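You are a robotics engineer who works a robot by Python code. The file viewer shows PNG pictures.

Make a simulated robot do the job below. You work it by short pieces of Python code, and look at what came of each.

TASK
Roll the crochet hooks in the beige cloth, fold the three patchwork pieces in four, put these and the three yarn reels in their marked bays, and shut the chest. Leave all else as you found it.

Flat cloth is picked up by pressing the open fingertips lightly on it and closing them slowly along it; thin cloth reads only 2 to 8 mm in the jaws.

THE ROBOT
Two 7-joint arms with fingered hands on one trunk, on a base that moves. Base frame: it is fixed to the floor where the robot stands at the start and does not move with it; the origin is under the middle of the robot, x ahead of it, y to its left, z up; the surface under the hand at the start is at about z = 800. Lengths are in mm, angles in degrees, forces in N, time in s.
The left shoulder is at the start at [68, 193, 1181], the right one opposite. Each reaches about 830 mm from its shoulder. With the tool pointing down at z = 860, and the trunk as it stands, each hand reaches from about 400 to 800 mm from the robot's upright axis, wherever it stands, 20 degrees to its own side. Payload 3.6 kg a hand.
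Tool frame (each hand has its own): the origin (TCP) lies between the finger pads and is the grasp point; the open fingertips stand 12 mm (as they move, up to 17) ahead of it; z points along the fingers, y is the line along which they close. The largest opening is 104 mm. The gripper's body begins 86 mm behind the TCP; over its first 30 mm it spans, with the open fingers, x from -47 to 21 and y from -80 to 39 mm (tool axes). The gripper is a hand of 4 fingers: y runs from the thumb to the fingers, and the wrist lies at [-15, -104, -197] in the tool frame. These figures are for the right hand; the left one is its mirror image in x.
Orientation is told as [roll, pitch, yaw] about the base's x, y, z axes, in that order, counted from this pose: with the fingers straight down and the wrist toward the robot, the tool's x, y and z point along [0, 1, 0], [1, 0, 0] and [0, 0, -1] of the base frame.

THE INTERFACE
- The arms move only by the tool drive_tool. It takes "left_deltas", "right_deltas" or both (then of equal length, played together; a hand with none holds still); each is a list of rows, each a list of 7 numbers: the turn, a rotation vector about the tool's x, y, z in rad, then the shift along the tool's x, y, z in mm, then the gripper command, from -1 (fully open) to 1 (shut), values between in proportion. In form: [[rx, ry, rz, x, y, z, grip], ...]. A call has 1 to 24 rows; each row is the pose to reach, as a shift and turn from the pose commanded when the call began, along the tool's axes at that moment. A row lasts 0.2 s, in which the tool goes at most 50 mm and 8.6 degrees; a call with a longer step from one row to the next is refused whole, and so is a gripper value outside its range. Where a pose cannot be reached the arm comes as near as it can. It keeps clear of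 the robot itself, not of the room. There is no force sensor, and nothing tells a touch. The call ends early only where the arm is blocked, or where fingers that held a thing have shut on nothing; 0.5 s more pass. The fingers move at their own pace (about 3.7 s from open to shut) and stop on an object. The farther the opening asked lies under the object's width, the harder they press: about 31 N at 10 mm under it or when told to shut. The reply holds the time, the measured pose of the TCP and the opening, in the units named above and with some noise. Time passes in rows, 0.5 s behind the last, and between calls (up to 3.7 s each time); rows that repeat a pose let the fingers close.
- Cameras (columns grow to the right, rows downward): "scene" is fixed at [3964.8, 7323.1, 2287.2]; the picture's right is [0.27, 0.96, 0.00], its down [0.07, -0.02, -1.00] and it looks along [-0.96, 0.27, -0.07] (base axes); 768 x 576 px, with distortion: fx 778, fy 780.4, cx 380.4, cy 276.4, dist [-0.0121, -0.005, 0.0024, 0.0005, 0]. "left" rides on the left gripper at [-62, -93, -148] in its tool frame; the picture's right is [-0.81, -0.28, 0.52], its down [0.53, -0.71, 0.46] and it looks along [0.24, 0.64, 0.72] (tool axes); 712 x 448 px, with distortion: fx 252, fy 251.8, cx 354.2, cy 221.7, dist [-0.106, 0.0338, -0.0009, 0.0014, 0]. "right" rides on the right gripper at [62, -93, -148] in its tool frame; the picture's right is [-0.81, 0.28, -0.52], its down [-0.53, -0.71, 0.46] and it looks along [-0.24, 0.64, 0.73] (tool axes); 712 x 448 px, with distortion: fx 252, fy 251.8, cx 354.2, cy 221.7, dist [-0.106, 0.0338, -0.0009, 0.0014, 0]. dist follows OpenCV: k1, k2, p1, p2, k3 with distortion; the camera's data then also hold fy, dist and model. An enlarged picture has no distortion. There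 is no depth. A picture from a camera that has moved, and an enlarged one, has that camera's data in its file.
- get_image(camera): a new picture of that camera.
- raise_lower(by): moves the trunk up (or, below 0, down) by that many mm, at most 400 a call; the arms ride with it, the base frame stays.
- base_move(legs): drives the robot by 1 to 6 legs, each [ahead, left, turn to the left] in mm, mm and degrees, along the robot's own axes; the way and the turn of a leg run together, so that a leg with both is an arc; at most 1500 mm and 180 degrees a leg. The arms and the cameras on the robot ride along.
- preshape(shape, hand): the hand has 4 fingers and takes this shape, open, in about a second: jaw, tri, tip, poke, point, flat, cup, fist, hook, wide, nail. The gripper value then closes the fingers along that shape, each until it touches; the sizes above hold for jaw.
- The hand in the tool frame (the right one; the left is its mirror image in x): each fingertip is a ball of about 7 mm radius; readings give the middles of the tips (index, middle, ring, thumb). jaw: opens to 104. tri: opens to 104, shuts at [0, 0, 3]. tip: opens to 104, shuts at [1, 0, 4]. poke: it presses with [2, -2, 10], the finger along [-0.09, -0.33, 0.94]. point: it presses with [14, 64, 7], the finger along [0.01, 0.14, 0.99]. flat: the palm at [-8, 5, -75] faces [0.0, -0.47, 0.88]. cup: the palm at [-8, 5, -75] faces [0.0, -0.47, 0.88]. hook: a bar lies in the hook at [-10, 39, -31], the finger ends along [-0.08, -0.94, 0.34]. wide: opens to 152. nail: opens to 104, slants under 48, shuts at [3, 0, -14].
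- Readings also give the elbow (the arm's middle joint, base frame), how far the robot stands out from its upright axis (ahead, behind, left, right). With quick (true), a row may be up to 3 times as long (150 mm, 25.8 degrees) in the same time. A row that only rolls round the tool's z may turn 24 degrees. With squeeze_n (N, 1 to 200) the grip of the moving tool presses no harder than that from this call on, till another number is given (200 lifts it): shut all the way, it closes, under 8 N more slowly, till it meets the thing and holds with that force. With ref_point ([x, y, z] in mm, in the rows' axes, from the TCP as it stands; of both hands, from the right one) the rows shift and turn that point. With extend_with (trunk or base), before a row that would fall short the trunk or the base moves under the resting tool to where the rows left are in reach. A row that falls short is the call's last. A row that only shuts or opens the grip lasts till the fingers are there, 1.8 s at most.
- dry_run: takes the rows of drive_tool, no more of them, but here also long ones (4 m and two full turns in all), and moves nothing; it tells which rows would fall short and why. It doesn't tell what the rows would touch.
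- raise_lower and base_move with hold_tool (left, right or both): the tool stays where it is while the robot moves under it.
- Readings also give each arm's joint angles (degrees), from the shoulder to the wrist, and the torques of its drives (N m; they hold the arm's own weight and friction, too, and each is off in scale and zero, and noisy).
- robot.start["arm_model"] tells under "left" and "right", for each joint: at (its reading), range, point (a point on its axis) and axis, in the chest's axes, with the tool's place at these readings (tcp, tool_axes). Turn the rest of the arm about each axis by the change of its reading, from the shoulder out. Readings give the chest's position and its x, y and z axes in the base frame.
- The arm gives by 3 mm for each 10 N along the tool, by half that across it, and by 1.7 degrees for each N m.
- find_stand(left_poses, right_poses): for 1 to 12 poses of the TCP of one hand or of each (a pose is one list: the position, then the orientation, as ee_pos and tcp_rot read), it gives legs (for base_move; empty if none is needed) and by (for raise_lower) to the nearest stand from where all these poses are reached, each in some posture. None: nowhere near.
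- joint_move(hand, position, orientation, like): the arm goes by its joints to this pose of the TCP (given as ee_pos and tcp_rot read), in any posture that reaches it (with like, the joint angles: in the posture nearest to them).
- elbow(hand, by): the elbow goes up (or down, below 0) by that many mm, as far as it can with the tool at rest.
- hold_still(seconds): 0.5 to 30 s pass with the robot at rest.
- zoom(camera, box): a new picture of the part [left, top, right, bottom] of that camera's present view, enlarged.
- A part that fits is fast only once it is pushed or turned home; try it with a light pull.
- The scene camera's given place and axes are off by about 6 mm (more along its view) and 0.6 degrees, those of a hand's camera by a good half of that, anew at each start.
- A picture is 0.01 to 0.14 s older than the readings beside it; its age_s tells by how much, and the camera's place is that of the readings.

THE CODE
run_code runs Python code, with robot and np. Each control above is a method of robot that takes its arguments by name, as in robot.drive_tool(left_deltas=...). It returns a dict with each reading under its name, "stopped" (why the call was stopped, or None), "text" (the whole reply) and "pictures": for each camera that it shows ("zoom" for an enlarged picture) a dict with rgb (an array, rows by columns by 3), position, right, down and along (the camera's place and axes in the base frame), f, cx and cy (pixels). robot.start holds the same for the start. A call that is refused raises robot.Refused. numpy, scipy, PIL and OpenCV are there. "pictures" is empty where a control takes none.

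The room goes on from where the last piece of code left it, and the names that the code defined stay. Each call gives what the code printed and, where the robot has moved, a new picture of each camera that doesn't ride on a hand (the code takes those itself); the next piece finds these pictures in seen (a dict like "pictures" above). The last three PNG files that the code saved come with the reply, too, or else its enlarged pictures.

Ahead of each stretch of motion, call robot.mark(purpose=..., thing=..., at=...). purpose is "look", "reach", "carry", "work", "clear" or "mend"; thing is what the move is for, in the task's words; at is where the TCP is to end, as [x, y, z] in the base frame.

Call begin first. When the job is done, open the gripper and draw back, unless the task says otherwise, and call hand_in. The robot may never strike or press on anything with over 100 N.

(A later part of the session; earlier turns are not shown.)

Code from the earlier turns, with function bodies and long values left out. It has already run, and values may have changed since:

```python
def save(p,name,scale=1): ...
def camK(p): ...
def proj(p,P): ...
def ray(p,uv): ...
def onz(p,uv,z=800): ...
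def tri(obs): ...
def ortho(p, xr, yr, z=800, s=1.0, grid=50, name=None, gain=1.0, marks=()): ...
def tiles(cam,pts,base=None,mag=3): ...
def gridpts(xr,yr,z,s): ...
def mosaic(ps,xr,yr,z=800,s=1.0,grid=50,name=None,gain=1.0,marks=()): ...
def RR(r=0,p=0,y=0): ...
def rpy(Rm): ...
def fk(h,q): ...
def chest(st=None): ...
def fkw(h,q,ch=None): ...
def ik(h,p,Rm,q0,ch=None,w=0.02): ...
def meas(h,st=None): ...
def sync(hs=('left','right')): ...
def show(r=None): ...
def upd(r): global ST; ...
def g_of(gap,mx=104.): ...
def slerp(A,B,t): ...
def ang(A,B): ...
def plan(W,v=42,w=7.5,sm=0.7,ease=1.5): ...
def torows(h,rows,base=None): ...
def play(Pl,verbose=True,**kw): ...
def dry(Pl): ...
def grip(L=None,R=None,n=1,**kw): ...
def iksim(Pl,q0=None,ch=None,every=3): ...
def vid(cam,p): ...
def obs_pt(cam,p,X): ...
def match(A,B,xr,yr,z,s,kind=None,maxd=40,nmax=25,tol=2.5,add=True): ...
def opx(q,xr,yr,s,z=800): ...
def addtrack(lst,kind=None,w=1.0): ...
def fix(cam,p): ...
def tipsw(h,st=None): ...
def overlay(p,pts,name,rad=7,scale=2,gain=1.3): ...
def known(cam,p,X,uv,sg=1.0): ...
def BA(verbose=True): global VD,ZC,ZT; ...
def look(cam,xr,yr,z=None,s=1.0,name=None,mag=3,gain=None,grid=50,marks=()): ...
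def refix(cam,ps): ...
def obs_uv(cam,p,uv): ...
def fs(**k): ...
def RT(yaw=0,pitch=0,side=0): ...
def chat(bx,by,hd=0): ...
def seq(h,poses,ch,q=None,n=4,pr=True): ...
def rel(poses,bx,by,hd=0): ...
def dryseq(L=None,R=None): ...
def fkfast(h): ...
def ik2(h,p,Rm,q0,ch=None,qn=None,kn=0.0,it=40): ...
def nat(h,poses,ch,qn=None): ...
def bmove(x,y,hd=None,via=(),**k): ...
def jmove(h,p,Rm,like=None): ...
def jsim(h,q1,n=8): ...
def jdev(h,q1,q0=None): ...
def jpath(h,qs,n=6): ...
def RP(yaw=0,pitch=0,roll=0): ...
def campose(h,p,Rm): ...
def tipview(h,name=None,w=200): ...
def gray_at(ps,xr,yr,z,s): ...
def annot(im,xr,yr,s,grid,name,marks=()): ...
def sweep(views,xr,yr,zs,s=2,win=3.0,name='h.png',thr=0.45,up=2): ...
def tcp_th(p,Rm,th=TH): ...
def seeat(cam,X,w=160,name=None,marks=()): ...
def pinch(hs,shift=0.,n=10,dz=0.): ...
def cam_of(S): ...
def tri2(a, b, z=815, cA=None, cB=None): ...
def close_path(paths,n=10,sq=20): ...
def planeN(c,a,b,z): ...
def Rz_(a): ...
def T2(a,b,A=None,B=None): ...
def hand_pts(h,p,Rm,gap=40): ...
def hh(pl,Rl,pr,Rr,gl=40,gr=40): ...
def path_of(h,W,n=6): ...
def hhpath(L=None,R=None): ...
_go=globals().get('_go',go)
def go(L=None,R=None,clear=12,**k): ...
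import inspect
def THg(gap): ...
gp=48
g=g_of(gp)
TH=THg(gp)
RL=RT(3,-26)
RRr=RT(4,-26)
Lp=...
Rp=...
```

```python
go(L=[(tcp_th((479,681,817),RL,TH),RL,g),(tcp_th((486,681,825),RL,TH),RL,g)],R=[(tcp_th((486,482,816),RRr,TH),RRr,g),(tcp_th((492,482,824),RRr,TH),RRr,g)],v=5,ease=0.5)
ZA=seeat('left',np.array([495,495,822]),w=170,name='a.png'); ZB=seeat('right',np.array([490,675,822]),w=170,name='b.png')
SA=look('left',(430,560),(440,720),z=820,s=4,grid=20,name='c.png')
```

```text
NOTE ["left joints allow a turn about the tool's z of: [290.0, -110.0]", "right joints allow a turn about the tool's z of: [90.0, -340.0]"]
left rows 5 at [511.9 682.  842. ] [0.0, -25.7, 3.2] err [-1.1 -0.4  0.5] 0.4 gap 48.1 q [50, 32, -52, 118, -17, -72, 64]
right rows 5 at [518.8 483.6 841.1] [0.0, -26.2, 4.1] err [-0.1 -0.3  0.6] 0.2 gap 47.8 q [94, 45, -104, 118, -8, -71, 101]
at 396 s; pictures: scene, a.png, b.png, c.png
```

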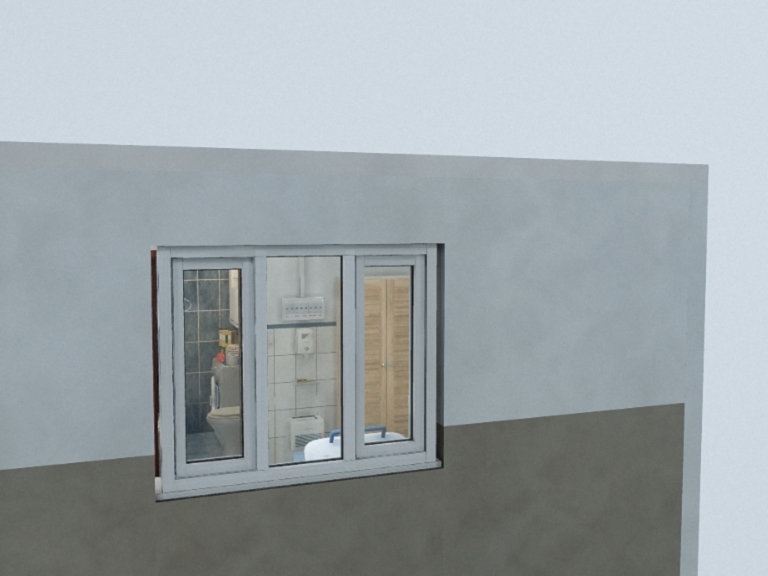

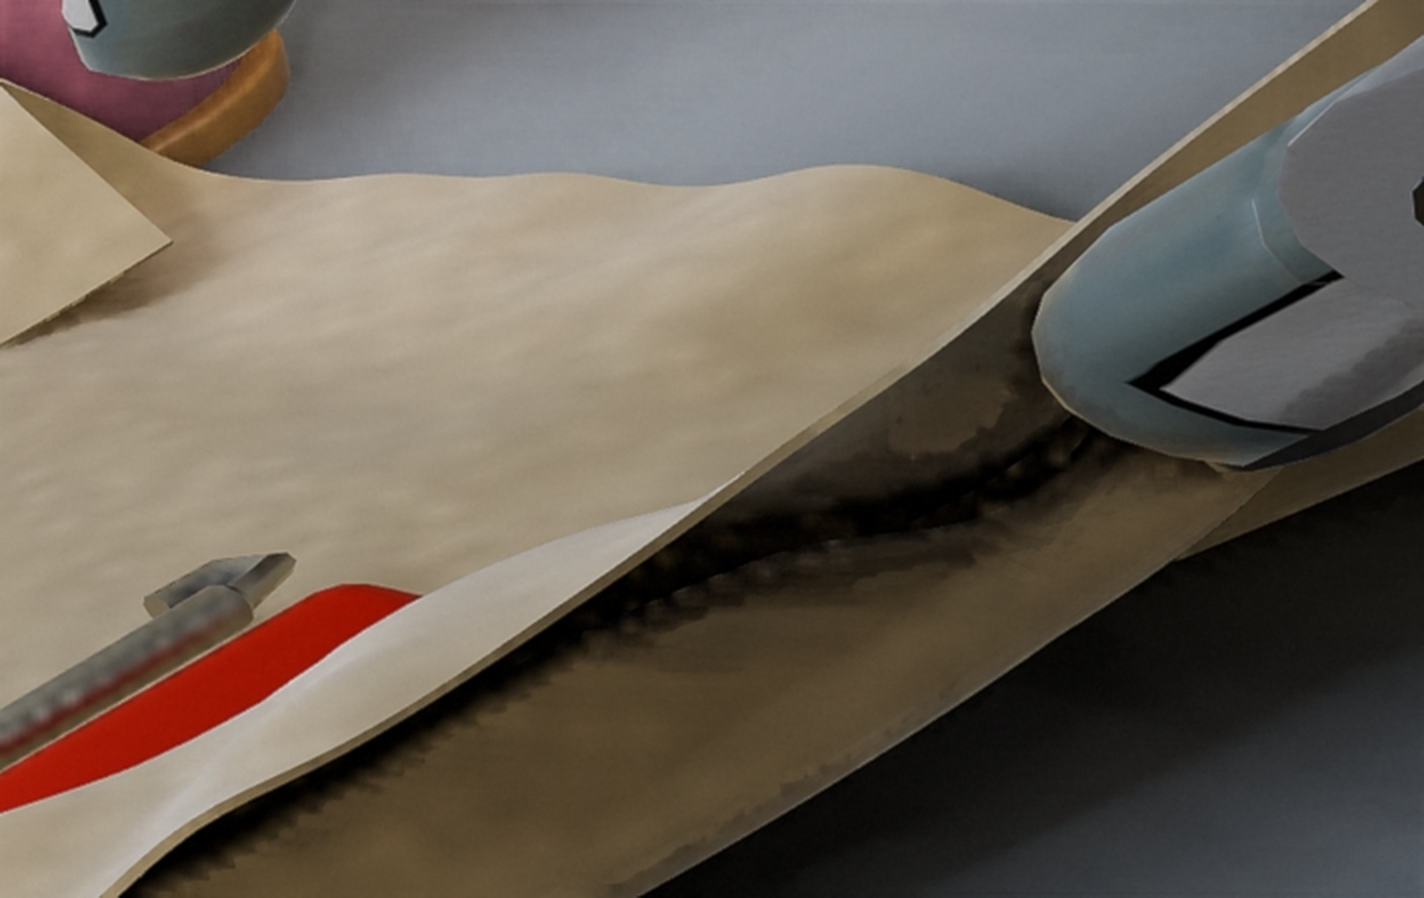

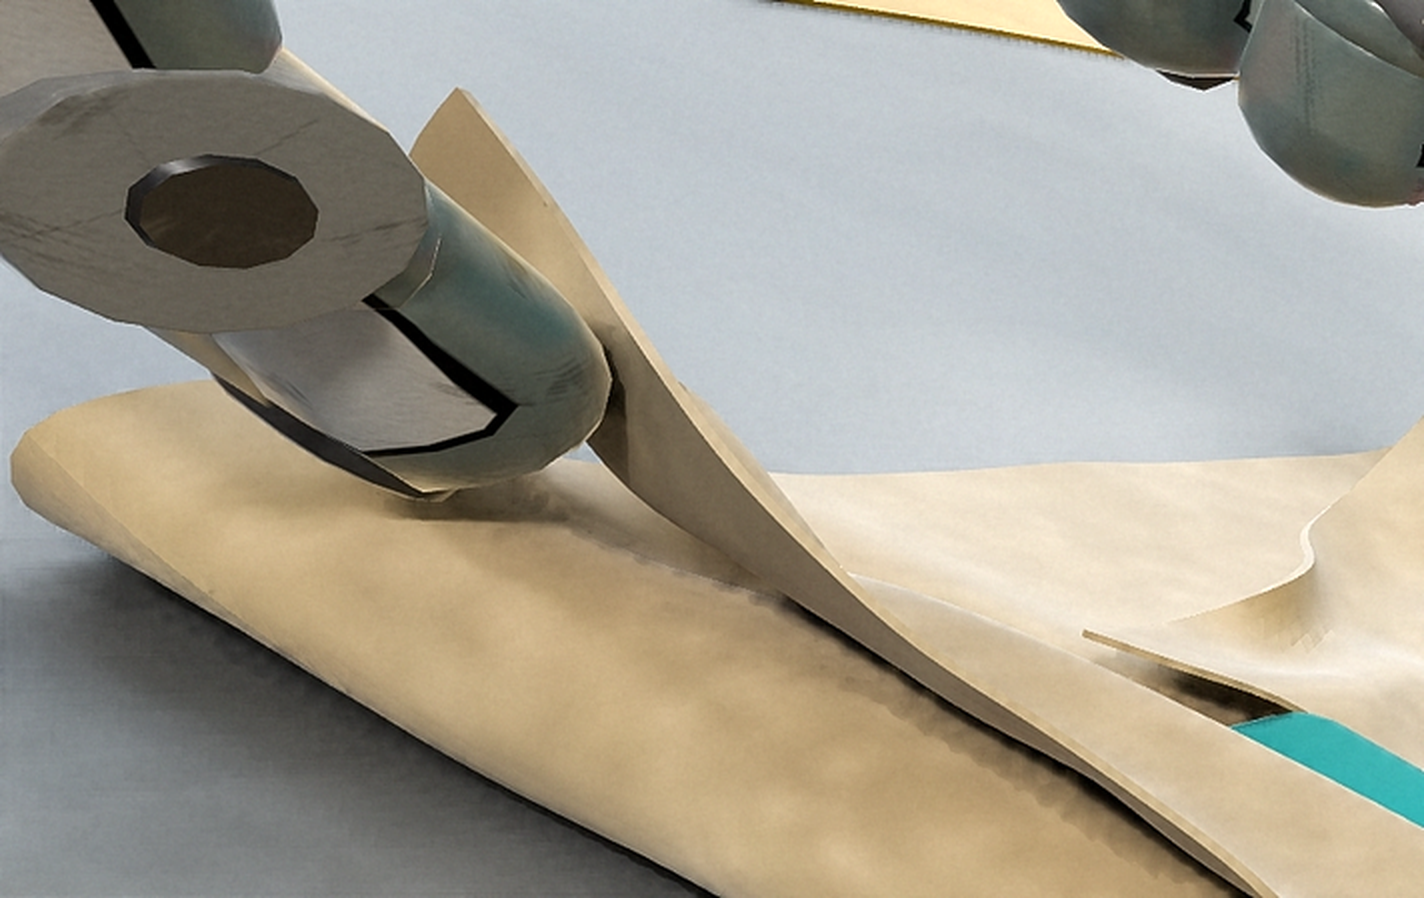

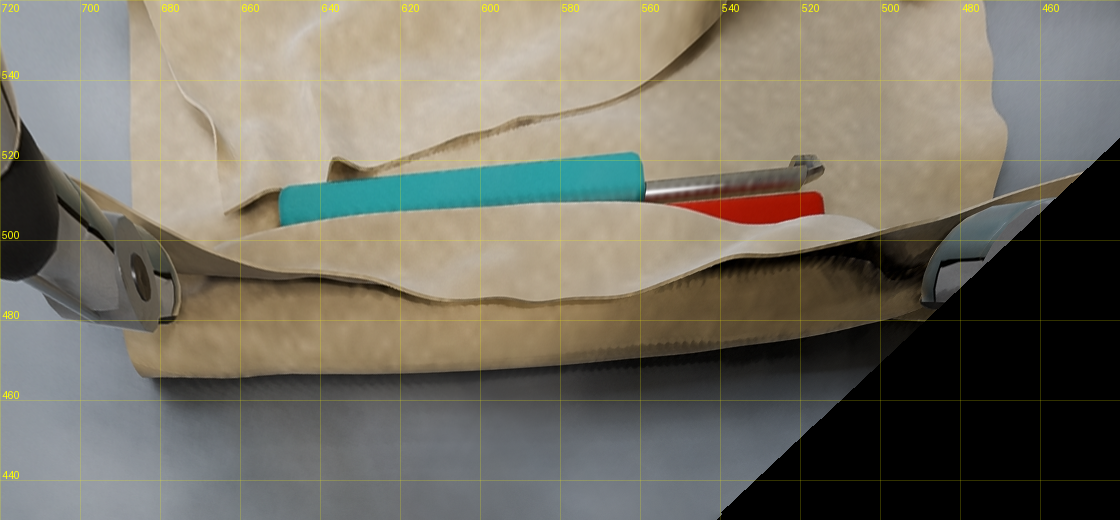

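```python
go(L=[(tcp_th((498,680,828),RL,TH),RL,g),(tcp_th((513,677,828),RL,TH),RL,g)],R=[(tcp_th((505,483,826),RRr,TH),RRr,g),(tcp_th((521,486,826),RRr,TH),RRr,g)],v=7,ease=0.5)
ZA=seeat('left',np.array([510,520,822]),w=220,name='a.png'); ZB=seeat('right',np.array([505,650,822]),w=220,name='b.png')
SA=look('left',(440,570),(440,720),z=820,s=4,grid=20,name='c.png')
```

```text
hand clearance 25
NOTE ["left joints allow a turn about the tool's z of: [280.0, -120.0]", "right joints allow a turn about the tool's z of: [110.0, -340.0]"]
left rows 5 at [539.6 678.3 844.9] [0.0, -25.8, 3.2] err [-0.4 -0.1  0.4] 0.3 gap 48.1 q [53, 29, -51, 113, -15, -70, 62]
right rows 5 at [547.8 488.4 842.7] [0.0, -26.1, 4.1] err [-0.1  0.5  0.2] 0.1 gap 47.8 q [95, 42, -102, 113, -5, -68, 100]
at 397 s; pictures: scene, a.png, b.png, c.png
```

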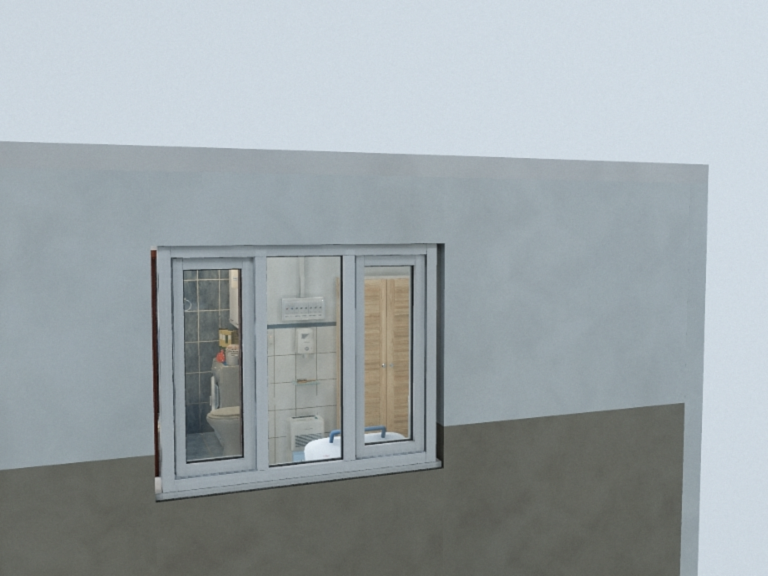

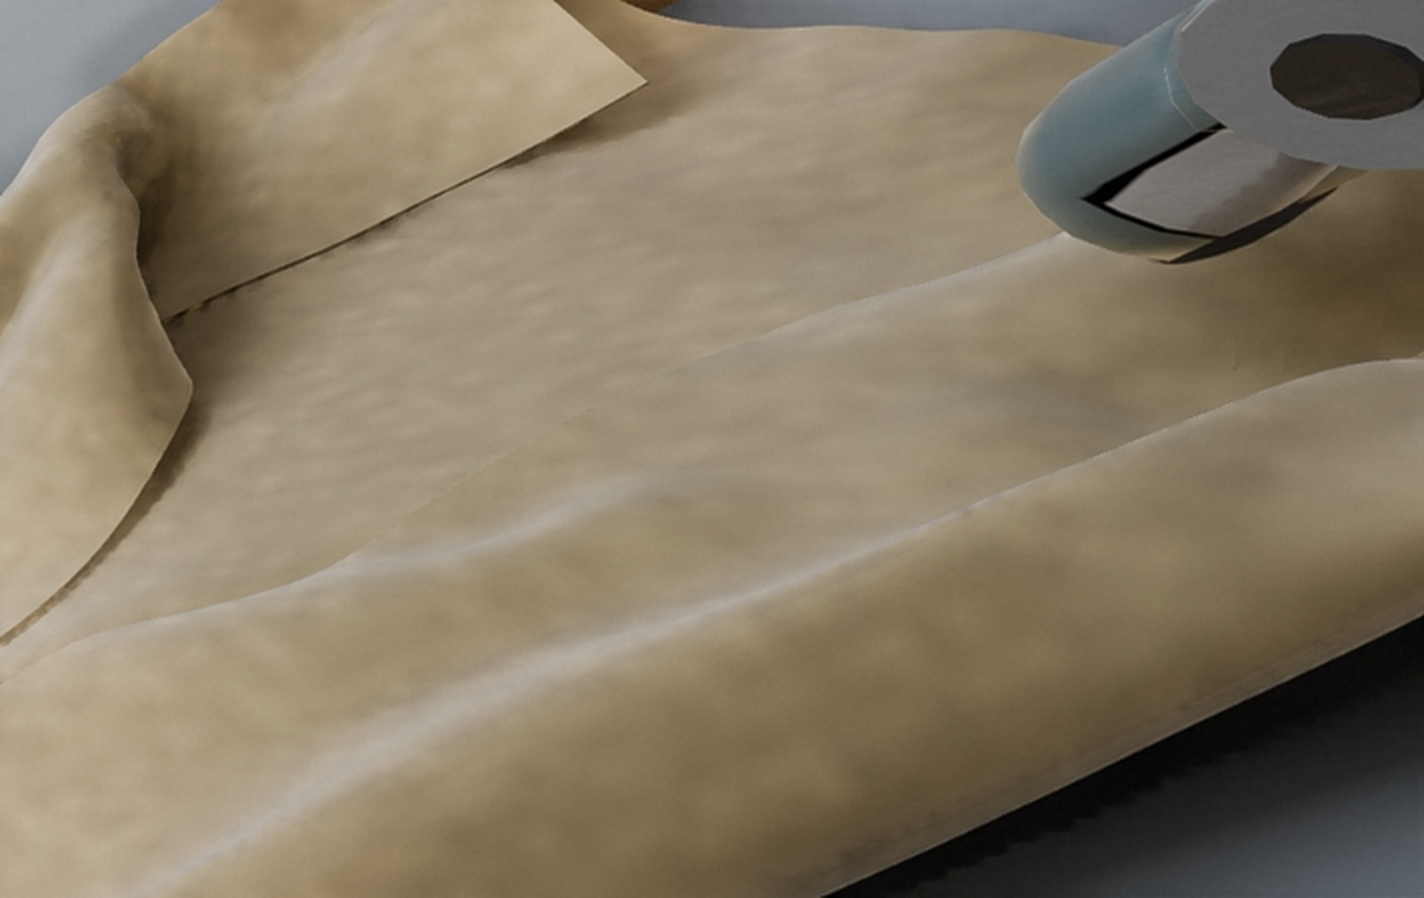

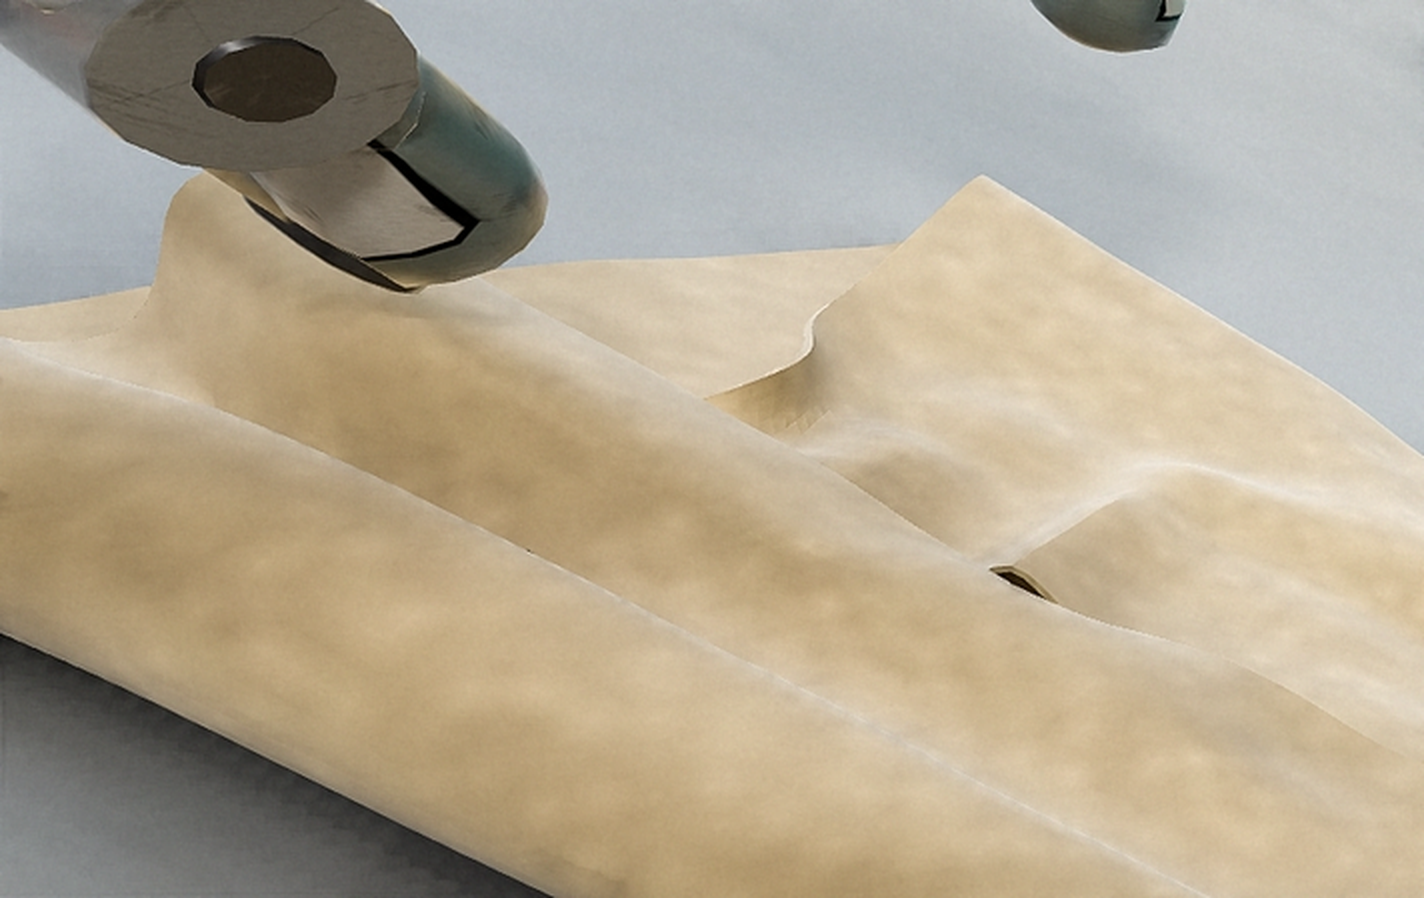

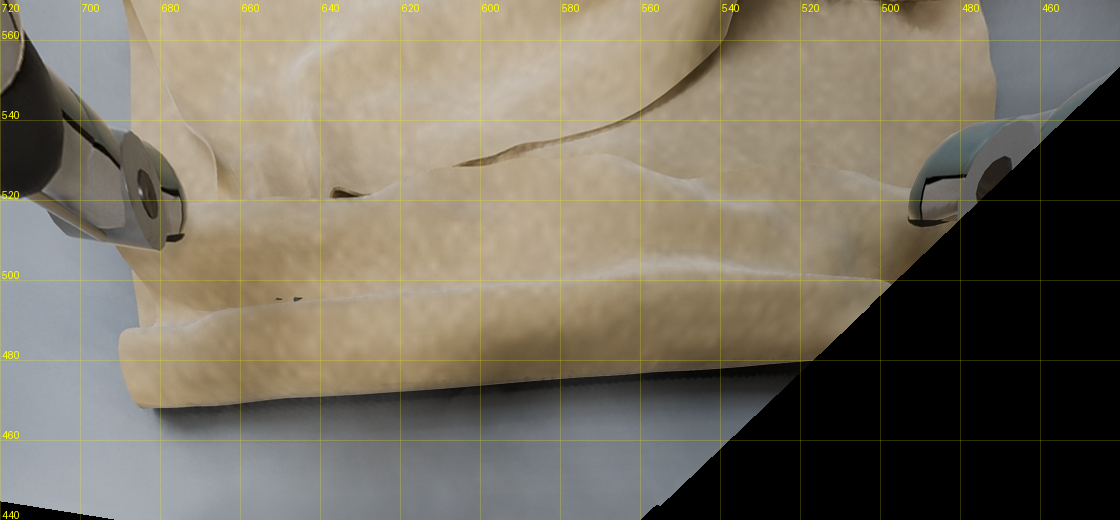

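```python
robot.mark(purpose='reach',thing='beige cloth',at=[585,690,875])
g2=g_of(44)
go(L=[((552,684,866),RT(3,-20),g),((580,690,878),RT(3,5),g2)],R=[((560,490,868),RT(4,-20),g),((595,495,882),RT(4,5),g2)],v=20,w=6)
SA=look('left',(450,680),(430,730),z=808,s=3.5,grid=20,name='a.png')
SB=look('right',(450,680),(430,730),z=808,s=3.5,grid=20,name='b.png')
H=sweep([SA,SB],(450,680),(440,720),np.arange(796,840,1.0),s=2,win=3.0)
```

```text
hand clearance 26
NOTE ["left joints allow a turn about the tool's z of: [100.0, -100.0]", "right joints allow a turn about the tool's z of: [100.0, -90.0]"]
left rows 8 at [579.3 689.2 878.3] [-0.2, 4.9, 3.0] err [-0.7 -0.8  0.3] 0.2 gap 45.1 q [74, 21, -43, 92, 25, -89, 42]
right rows 8 at [594.8 494.8 882.7] [-0.1, 4.9, 4.1] err [-0.2 -0.2  0.7] 0.2 gap 44.0 q [113, 32, -100, 88, 57, -61, 64]
at 399 s; pictures: scene, a.png, b.png, h.png
```

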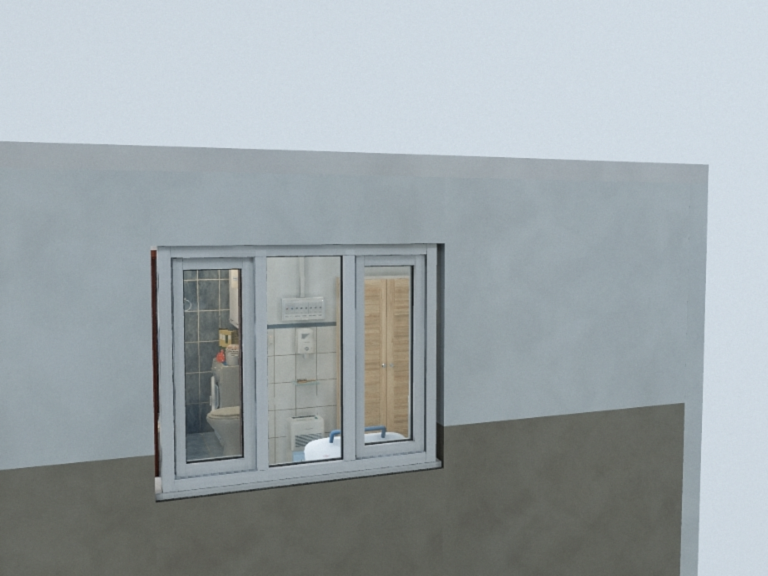

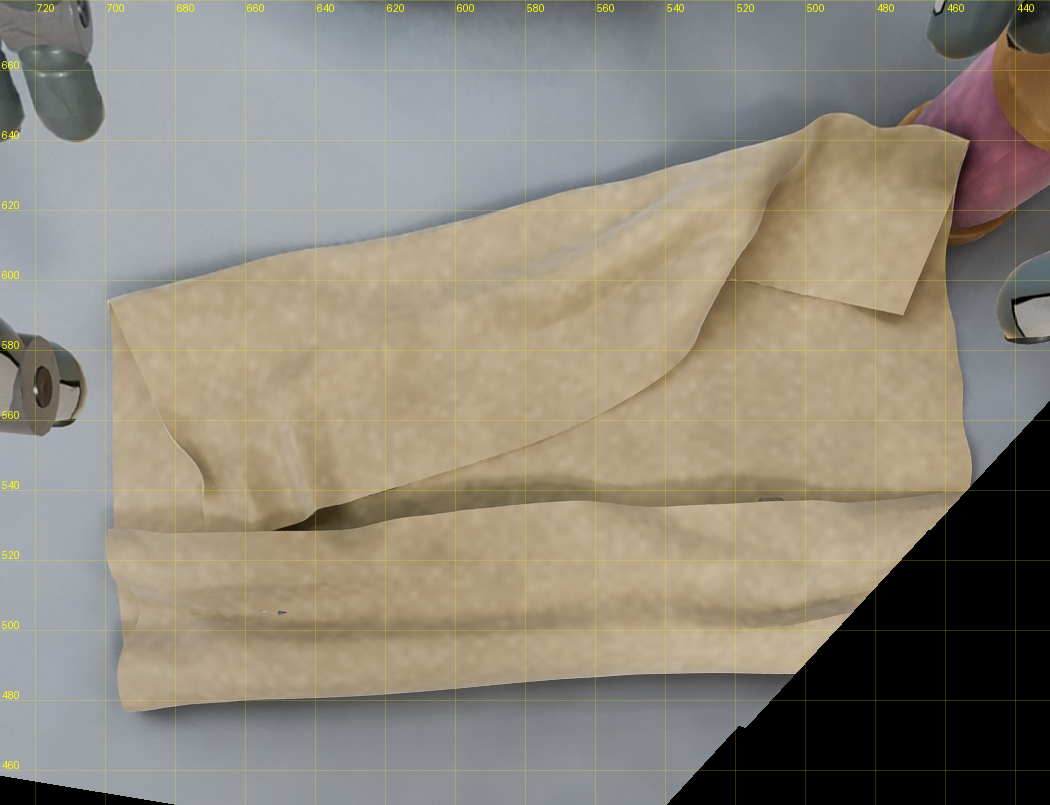

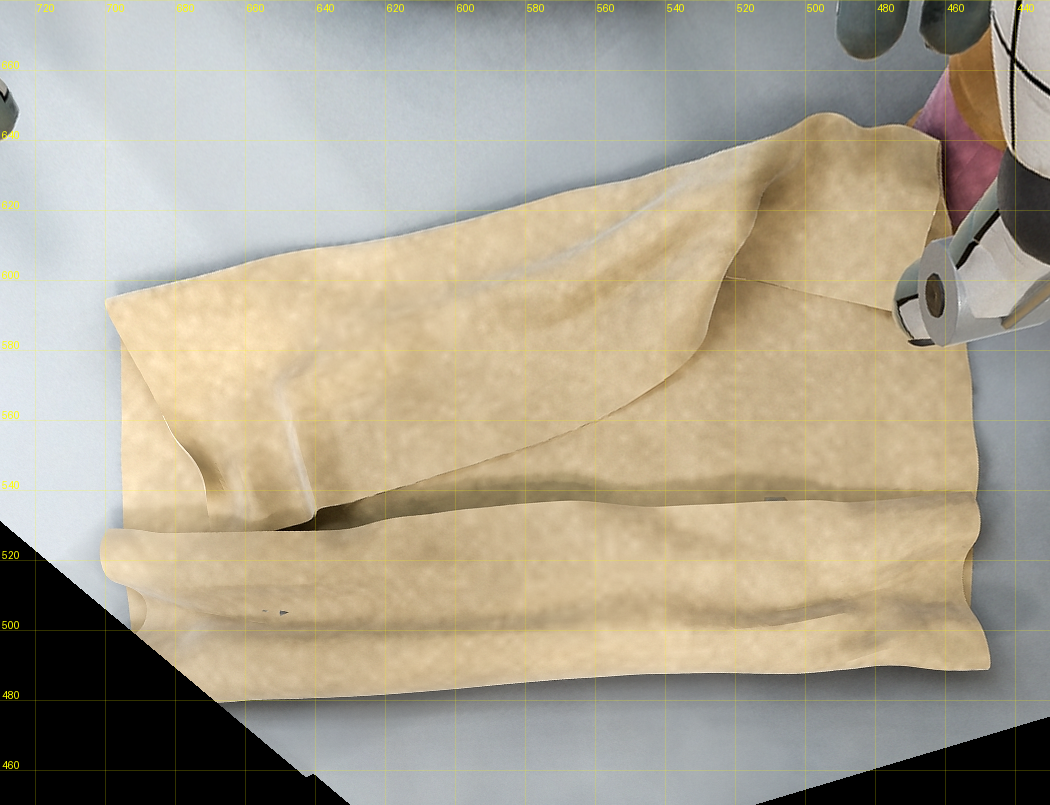

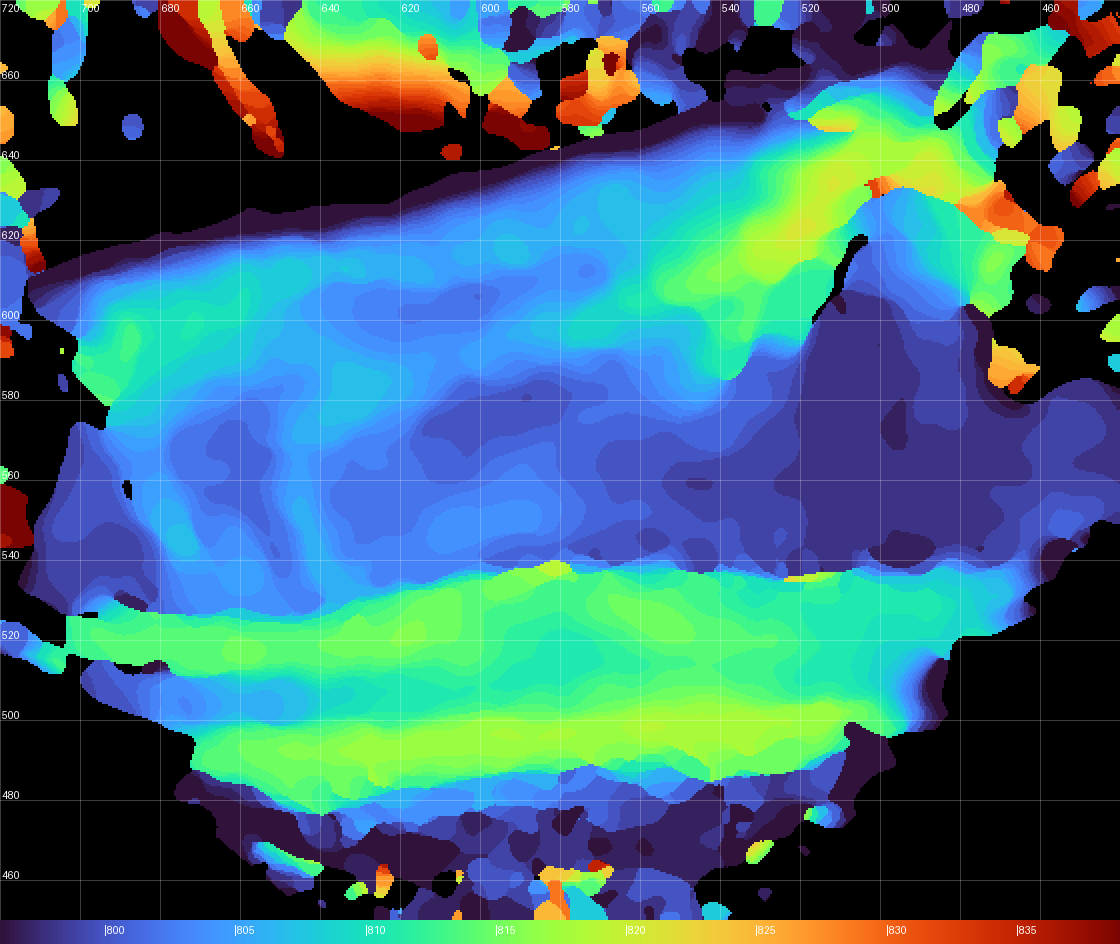

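```python
ZA=seeat('left',np.array([605,515,810]),w=120,name='a.png'); ZB=seeat('right',np.array([605,515,810]),w=150,name='b.png')
Z3=seeat('right',np.array([555,655,805]),w=130,name='c.png')
```

```text
at 399 s; pictures: a.png, b.png, c.png
```

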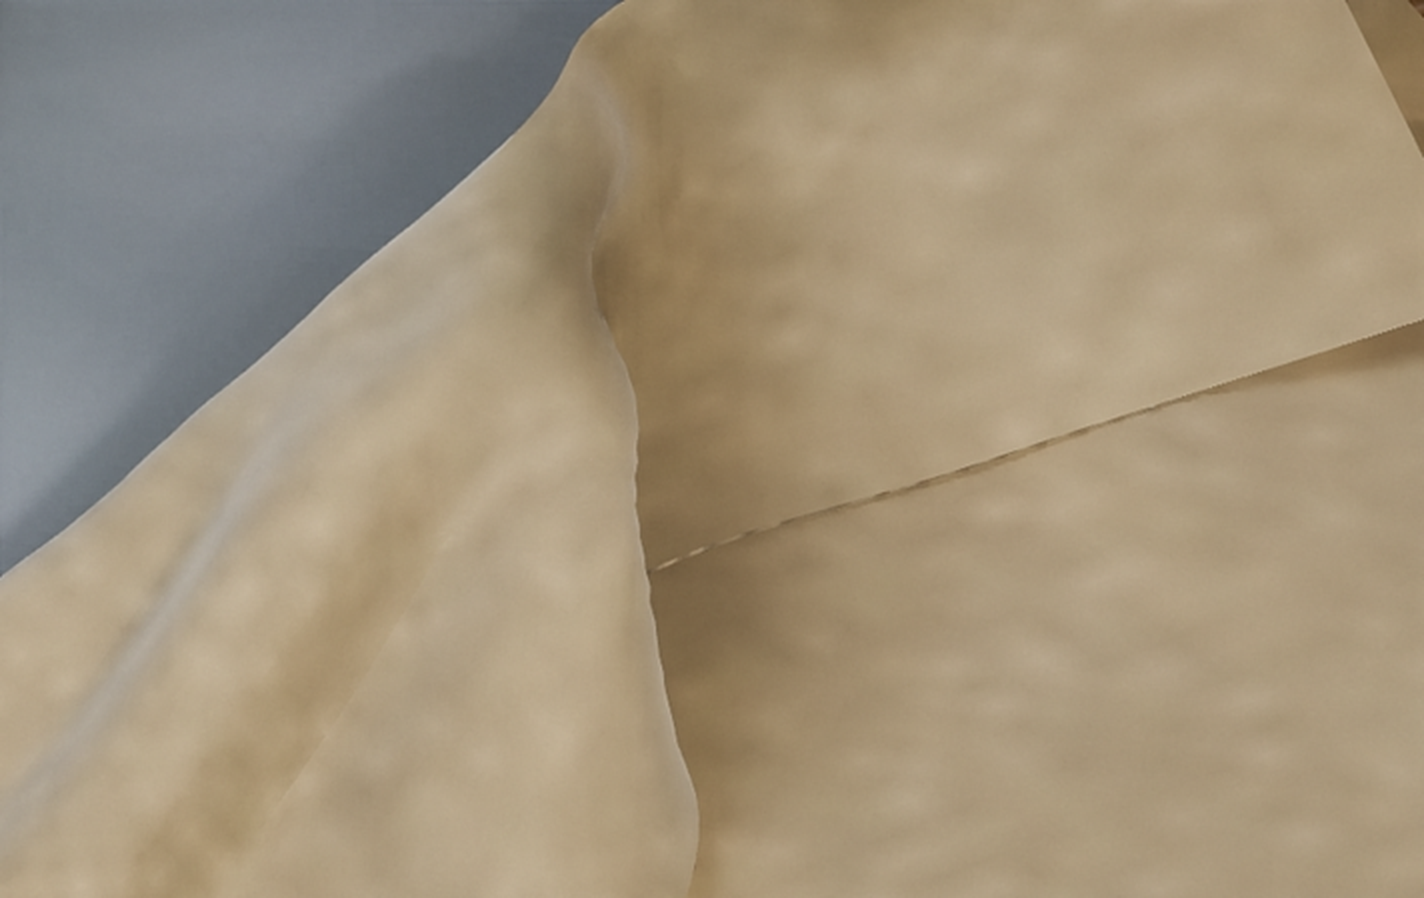

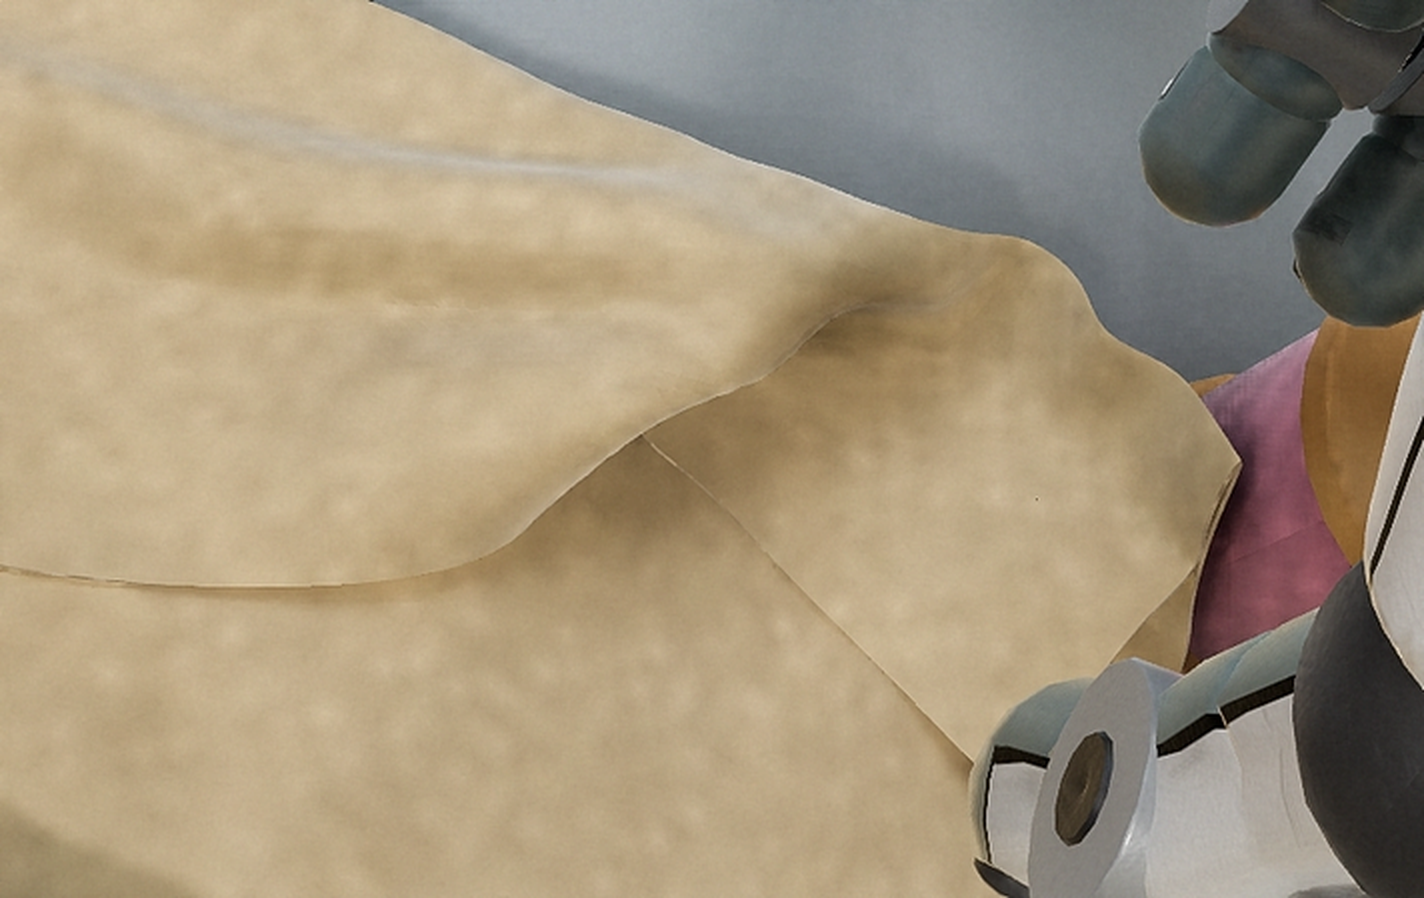

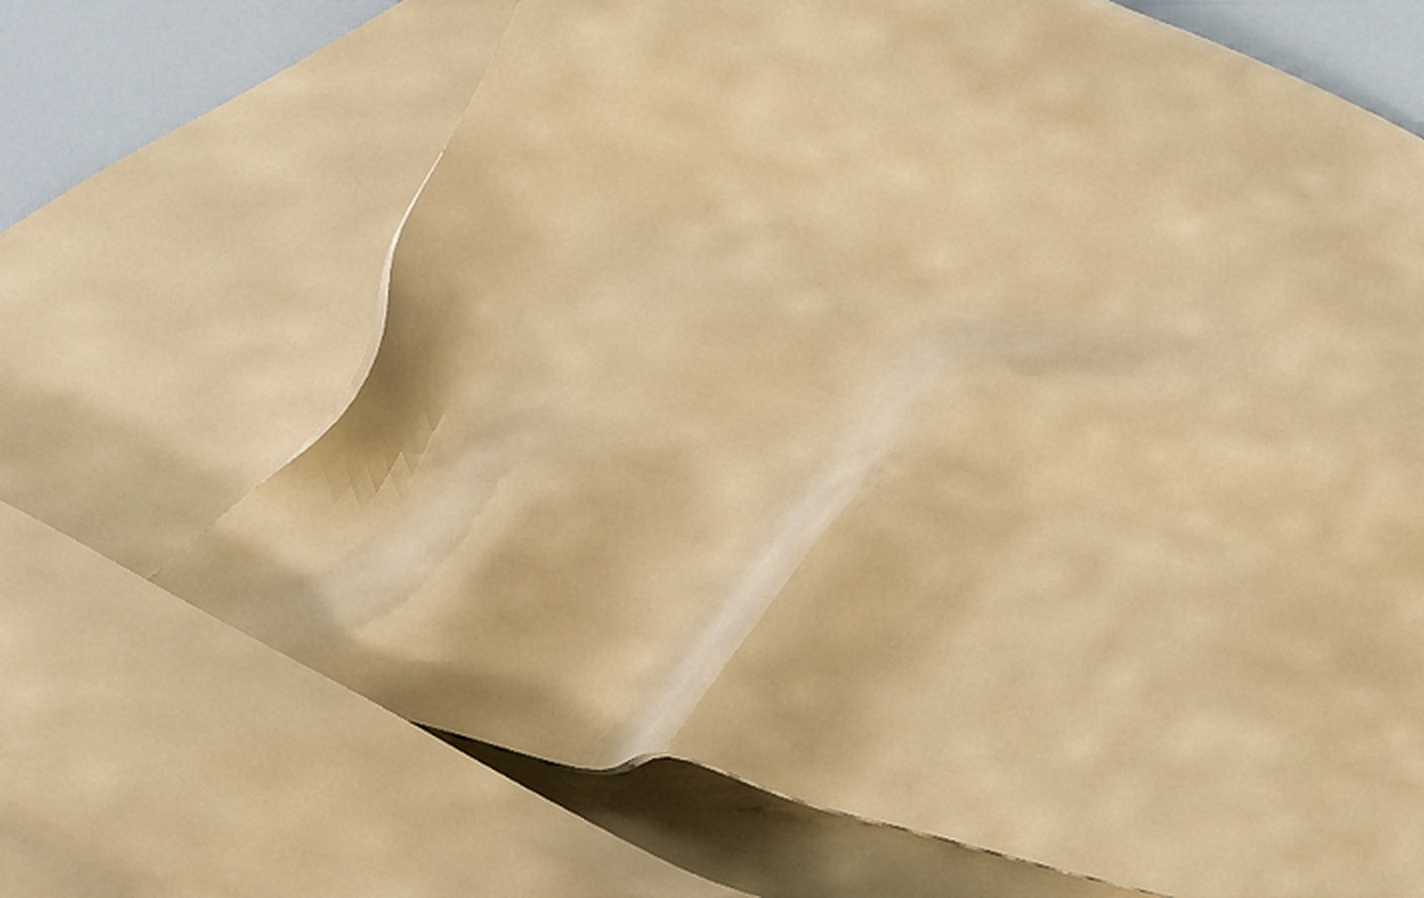

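```python
mosaic(SA,(590,680),(410,500),851,5,10,'a.png',1.0,())
g3=g_of(38)
RLb=RT(-88,-1); RRb=RT(15,-1)
Lp=[((566,665,865),RT(-50,0),g3),((556,646,832),RLb,g3)]
Rp=[((625,511,868),RT(14,0),g3),((631,511,845),RRb,g3)]
go(L=Lp,R=Rp,test=True)
print(hh(np.array([556,646,810.]),RLb,np.array([631,511,815.]),RRb), hh(np.array([436,640,812.]),RLb,np.array([456,505,812.]),RT(4,-1)))
```

```text
hand clearance 41
rows 14
every row is in reach
left fingertips at the last pose, as now bent (base frame): [[551.0, 617.0, 829.0], [568.0, 616.0, 829.0], [585.0, 617.0, 832.0], [555.0, 676.0, 829.0]]
right fingertips at the last pose, as now bent (base frame): [[657.0, 524.0, 842.0], [661.0, 508.0, 842.0], [667.0, 492.0, 845.0], [602.0, 503.0, 842.0]]
66.05362360367678 56.71482988369212
at 399 s; pictures: scene, a.png
```

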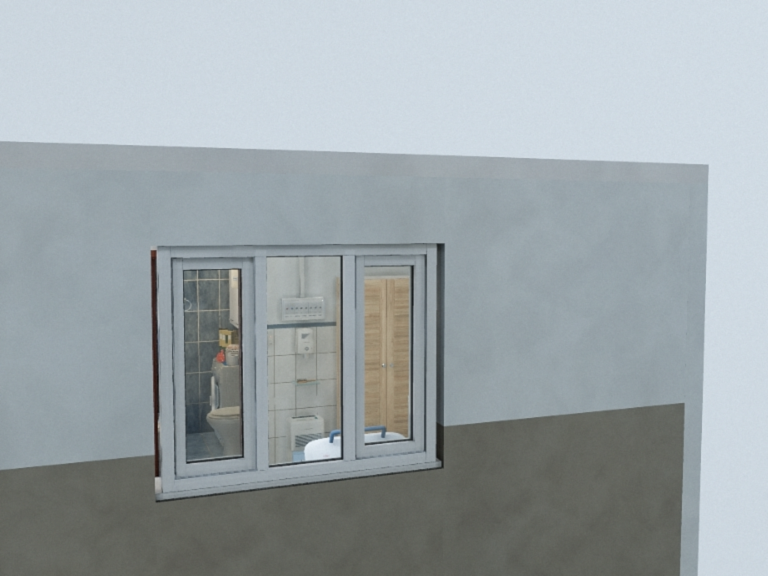

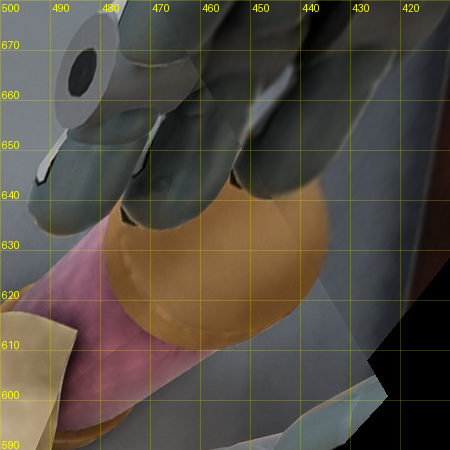

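```python
robot.mark(purpose='reach',thing='beige cloth',at=[555,645,811])
Lp=[((566,665,865),RT(-50,0),g3),((555,645,835),RLb,g3),((555,645,818),RLb,g3)]
Rp=[((622,512,872),RT(14,0),g3),((631,512,852),RRb,g3),((631,512,822),RRb,g3)]
go(L=Lp,R=Rp,v=22,w=7)
print(tipsw('left').round(1),tipsw('right').round(1))
ZA=seeat('left',np.array([630,505,815]),w=130,name='a.png'); ZB=seeat('right',np.array([555,645,805]),w=200,name='b.png')
Z3=tipview('right',name='c.png')
```

```text
NOTE ["left joints allow a turn about the tool's z of: [30.0, -130.0]", "right joints allow a turn about the tool's z of: [90.0, -20.0]"]
left rows 16 at [554.8 645.  818.3] [0.0, -0.8, -88.1] err [-0.2  0.   0.3] 0.2 gap 39.4 q [80, 19, -47, 62, 80, -77, -64]
right rows 16 at [630.9 512.3 822.4] [0.1, -0.7, 15.1] err [-0.1  0.3  0.4] 0.3 gap 38.6 q [106, 27, -101, 76, 52, -44, 54]
[[549.4 618.8 814.7]
 [566.5 618.2 815.5]
 [583.7 619.9 819. ]
 [554.3 671.5 814.2]] [[654.8 524.5 818.9]
 [659.4 508.9 818.2]
 [664.1 493.3 821.7]
 [605.4 504.8 819.1]]
at 403 s; pictures: scene, a.png, b.png, c.png
```

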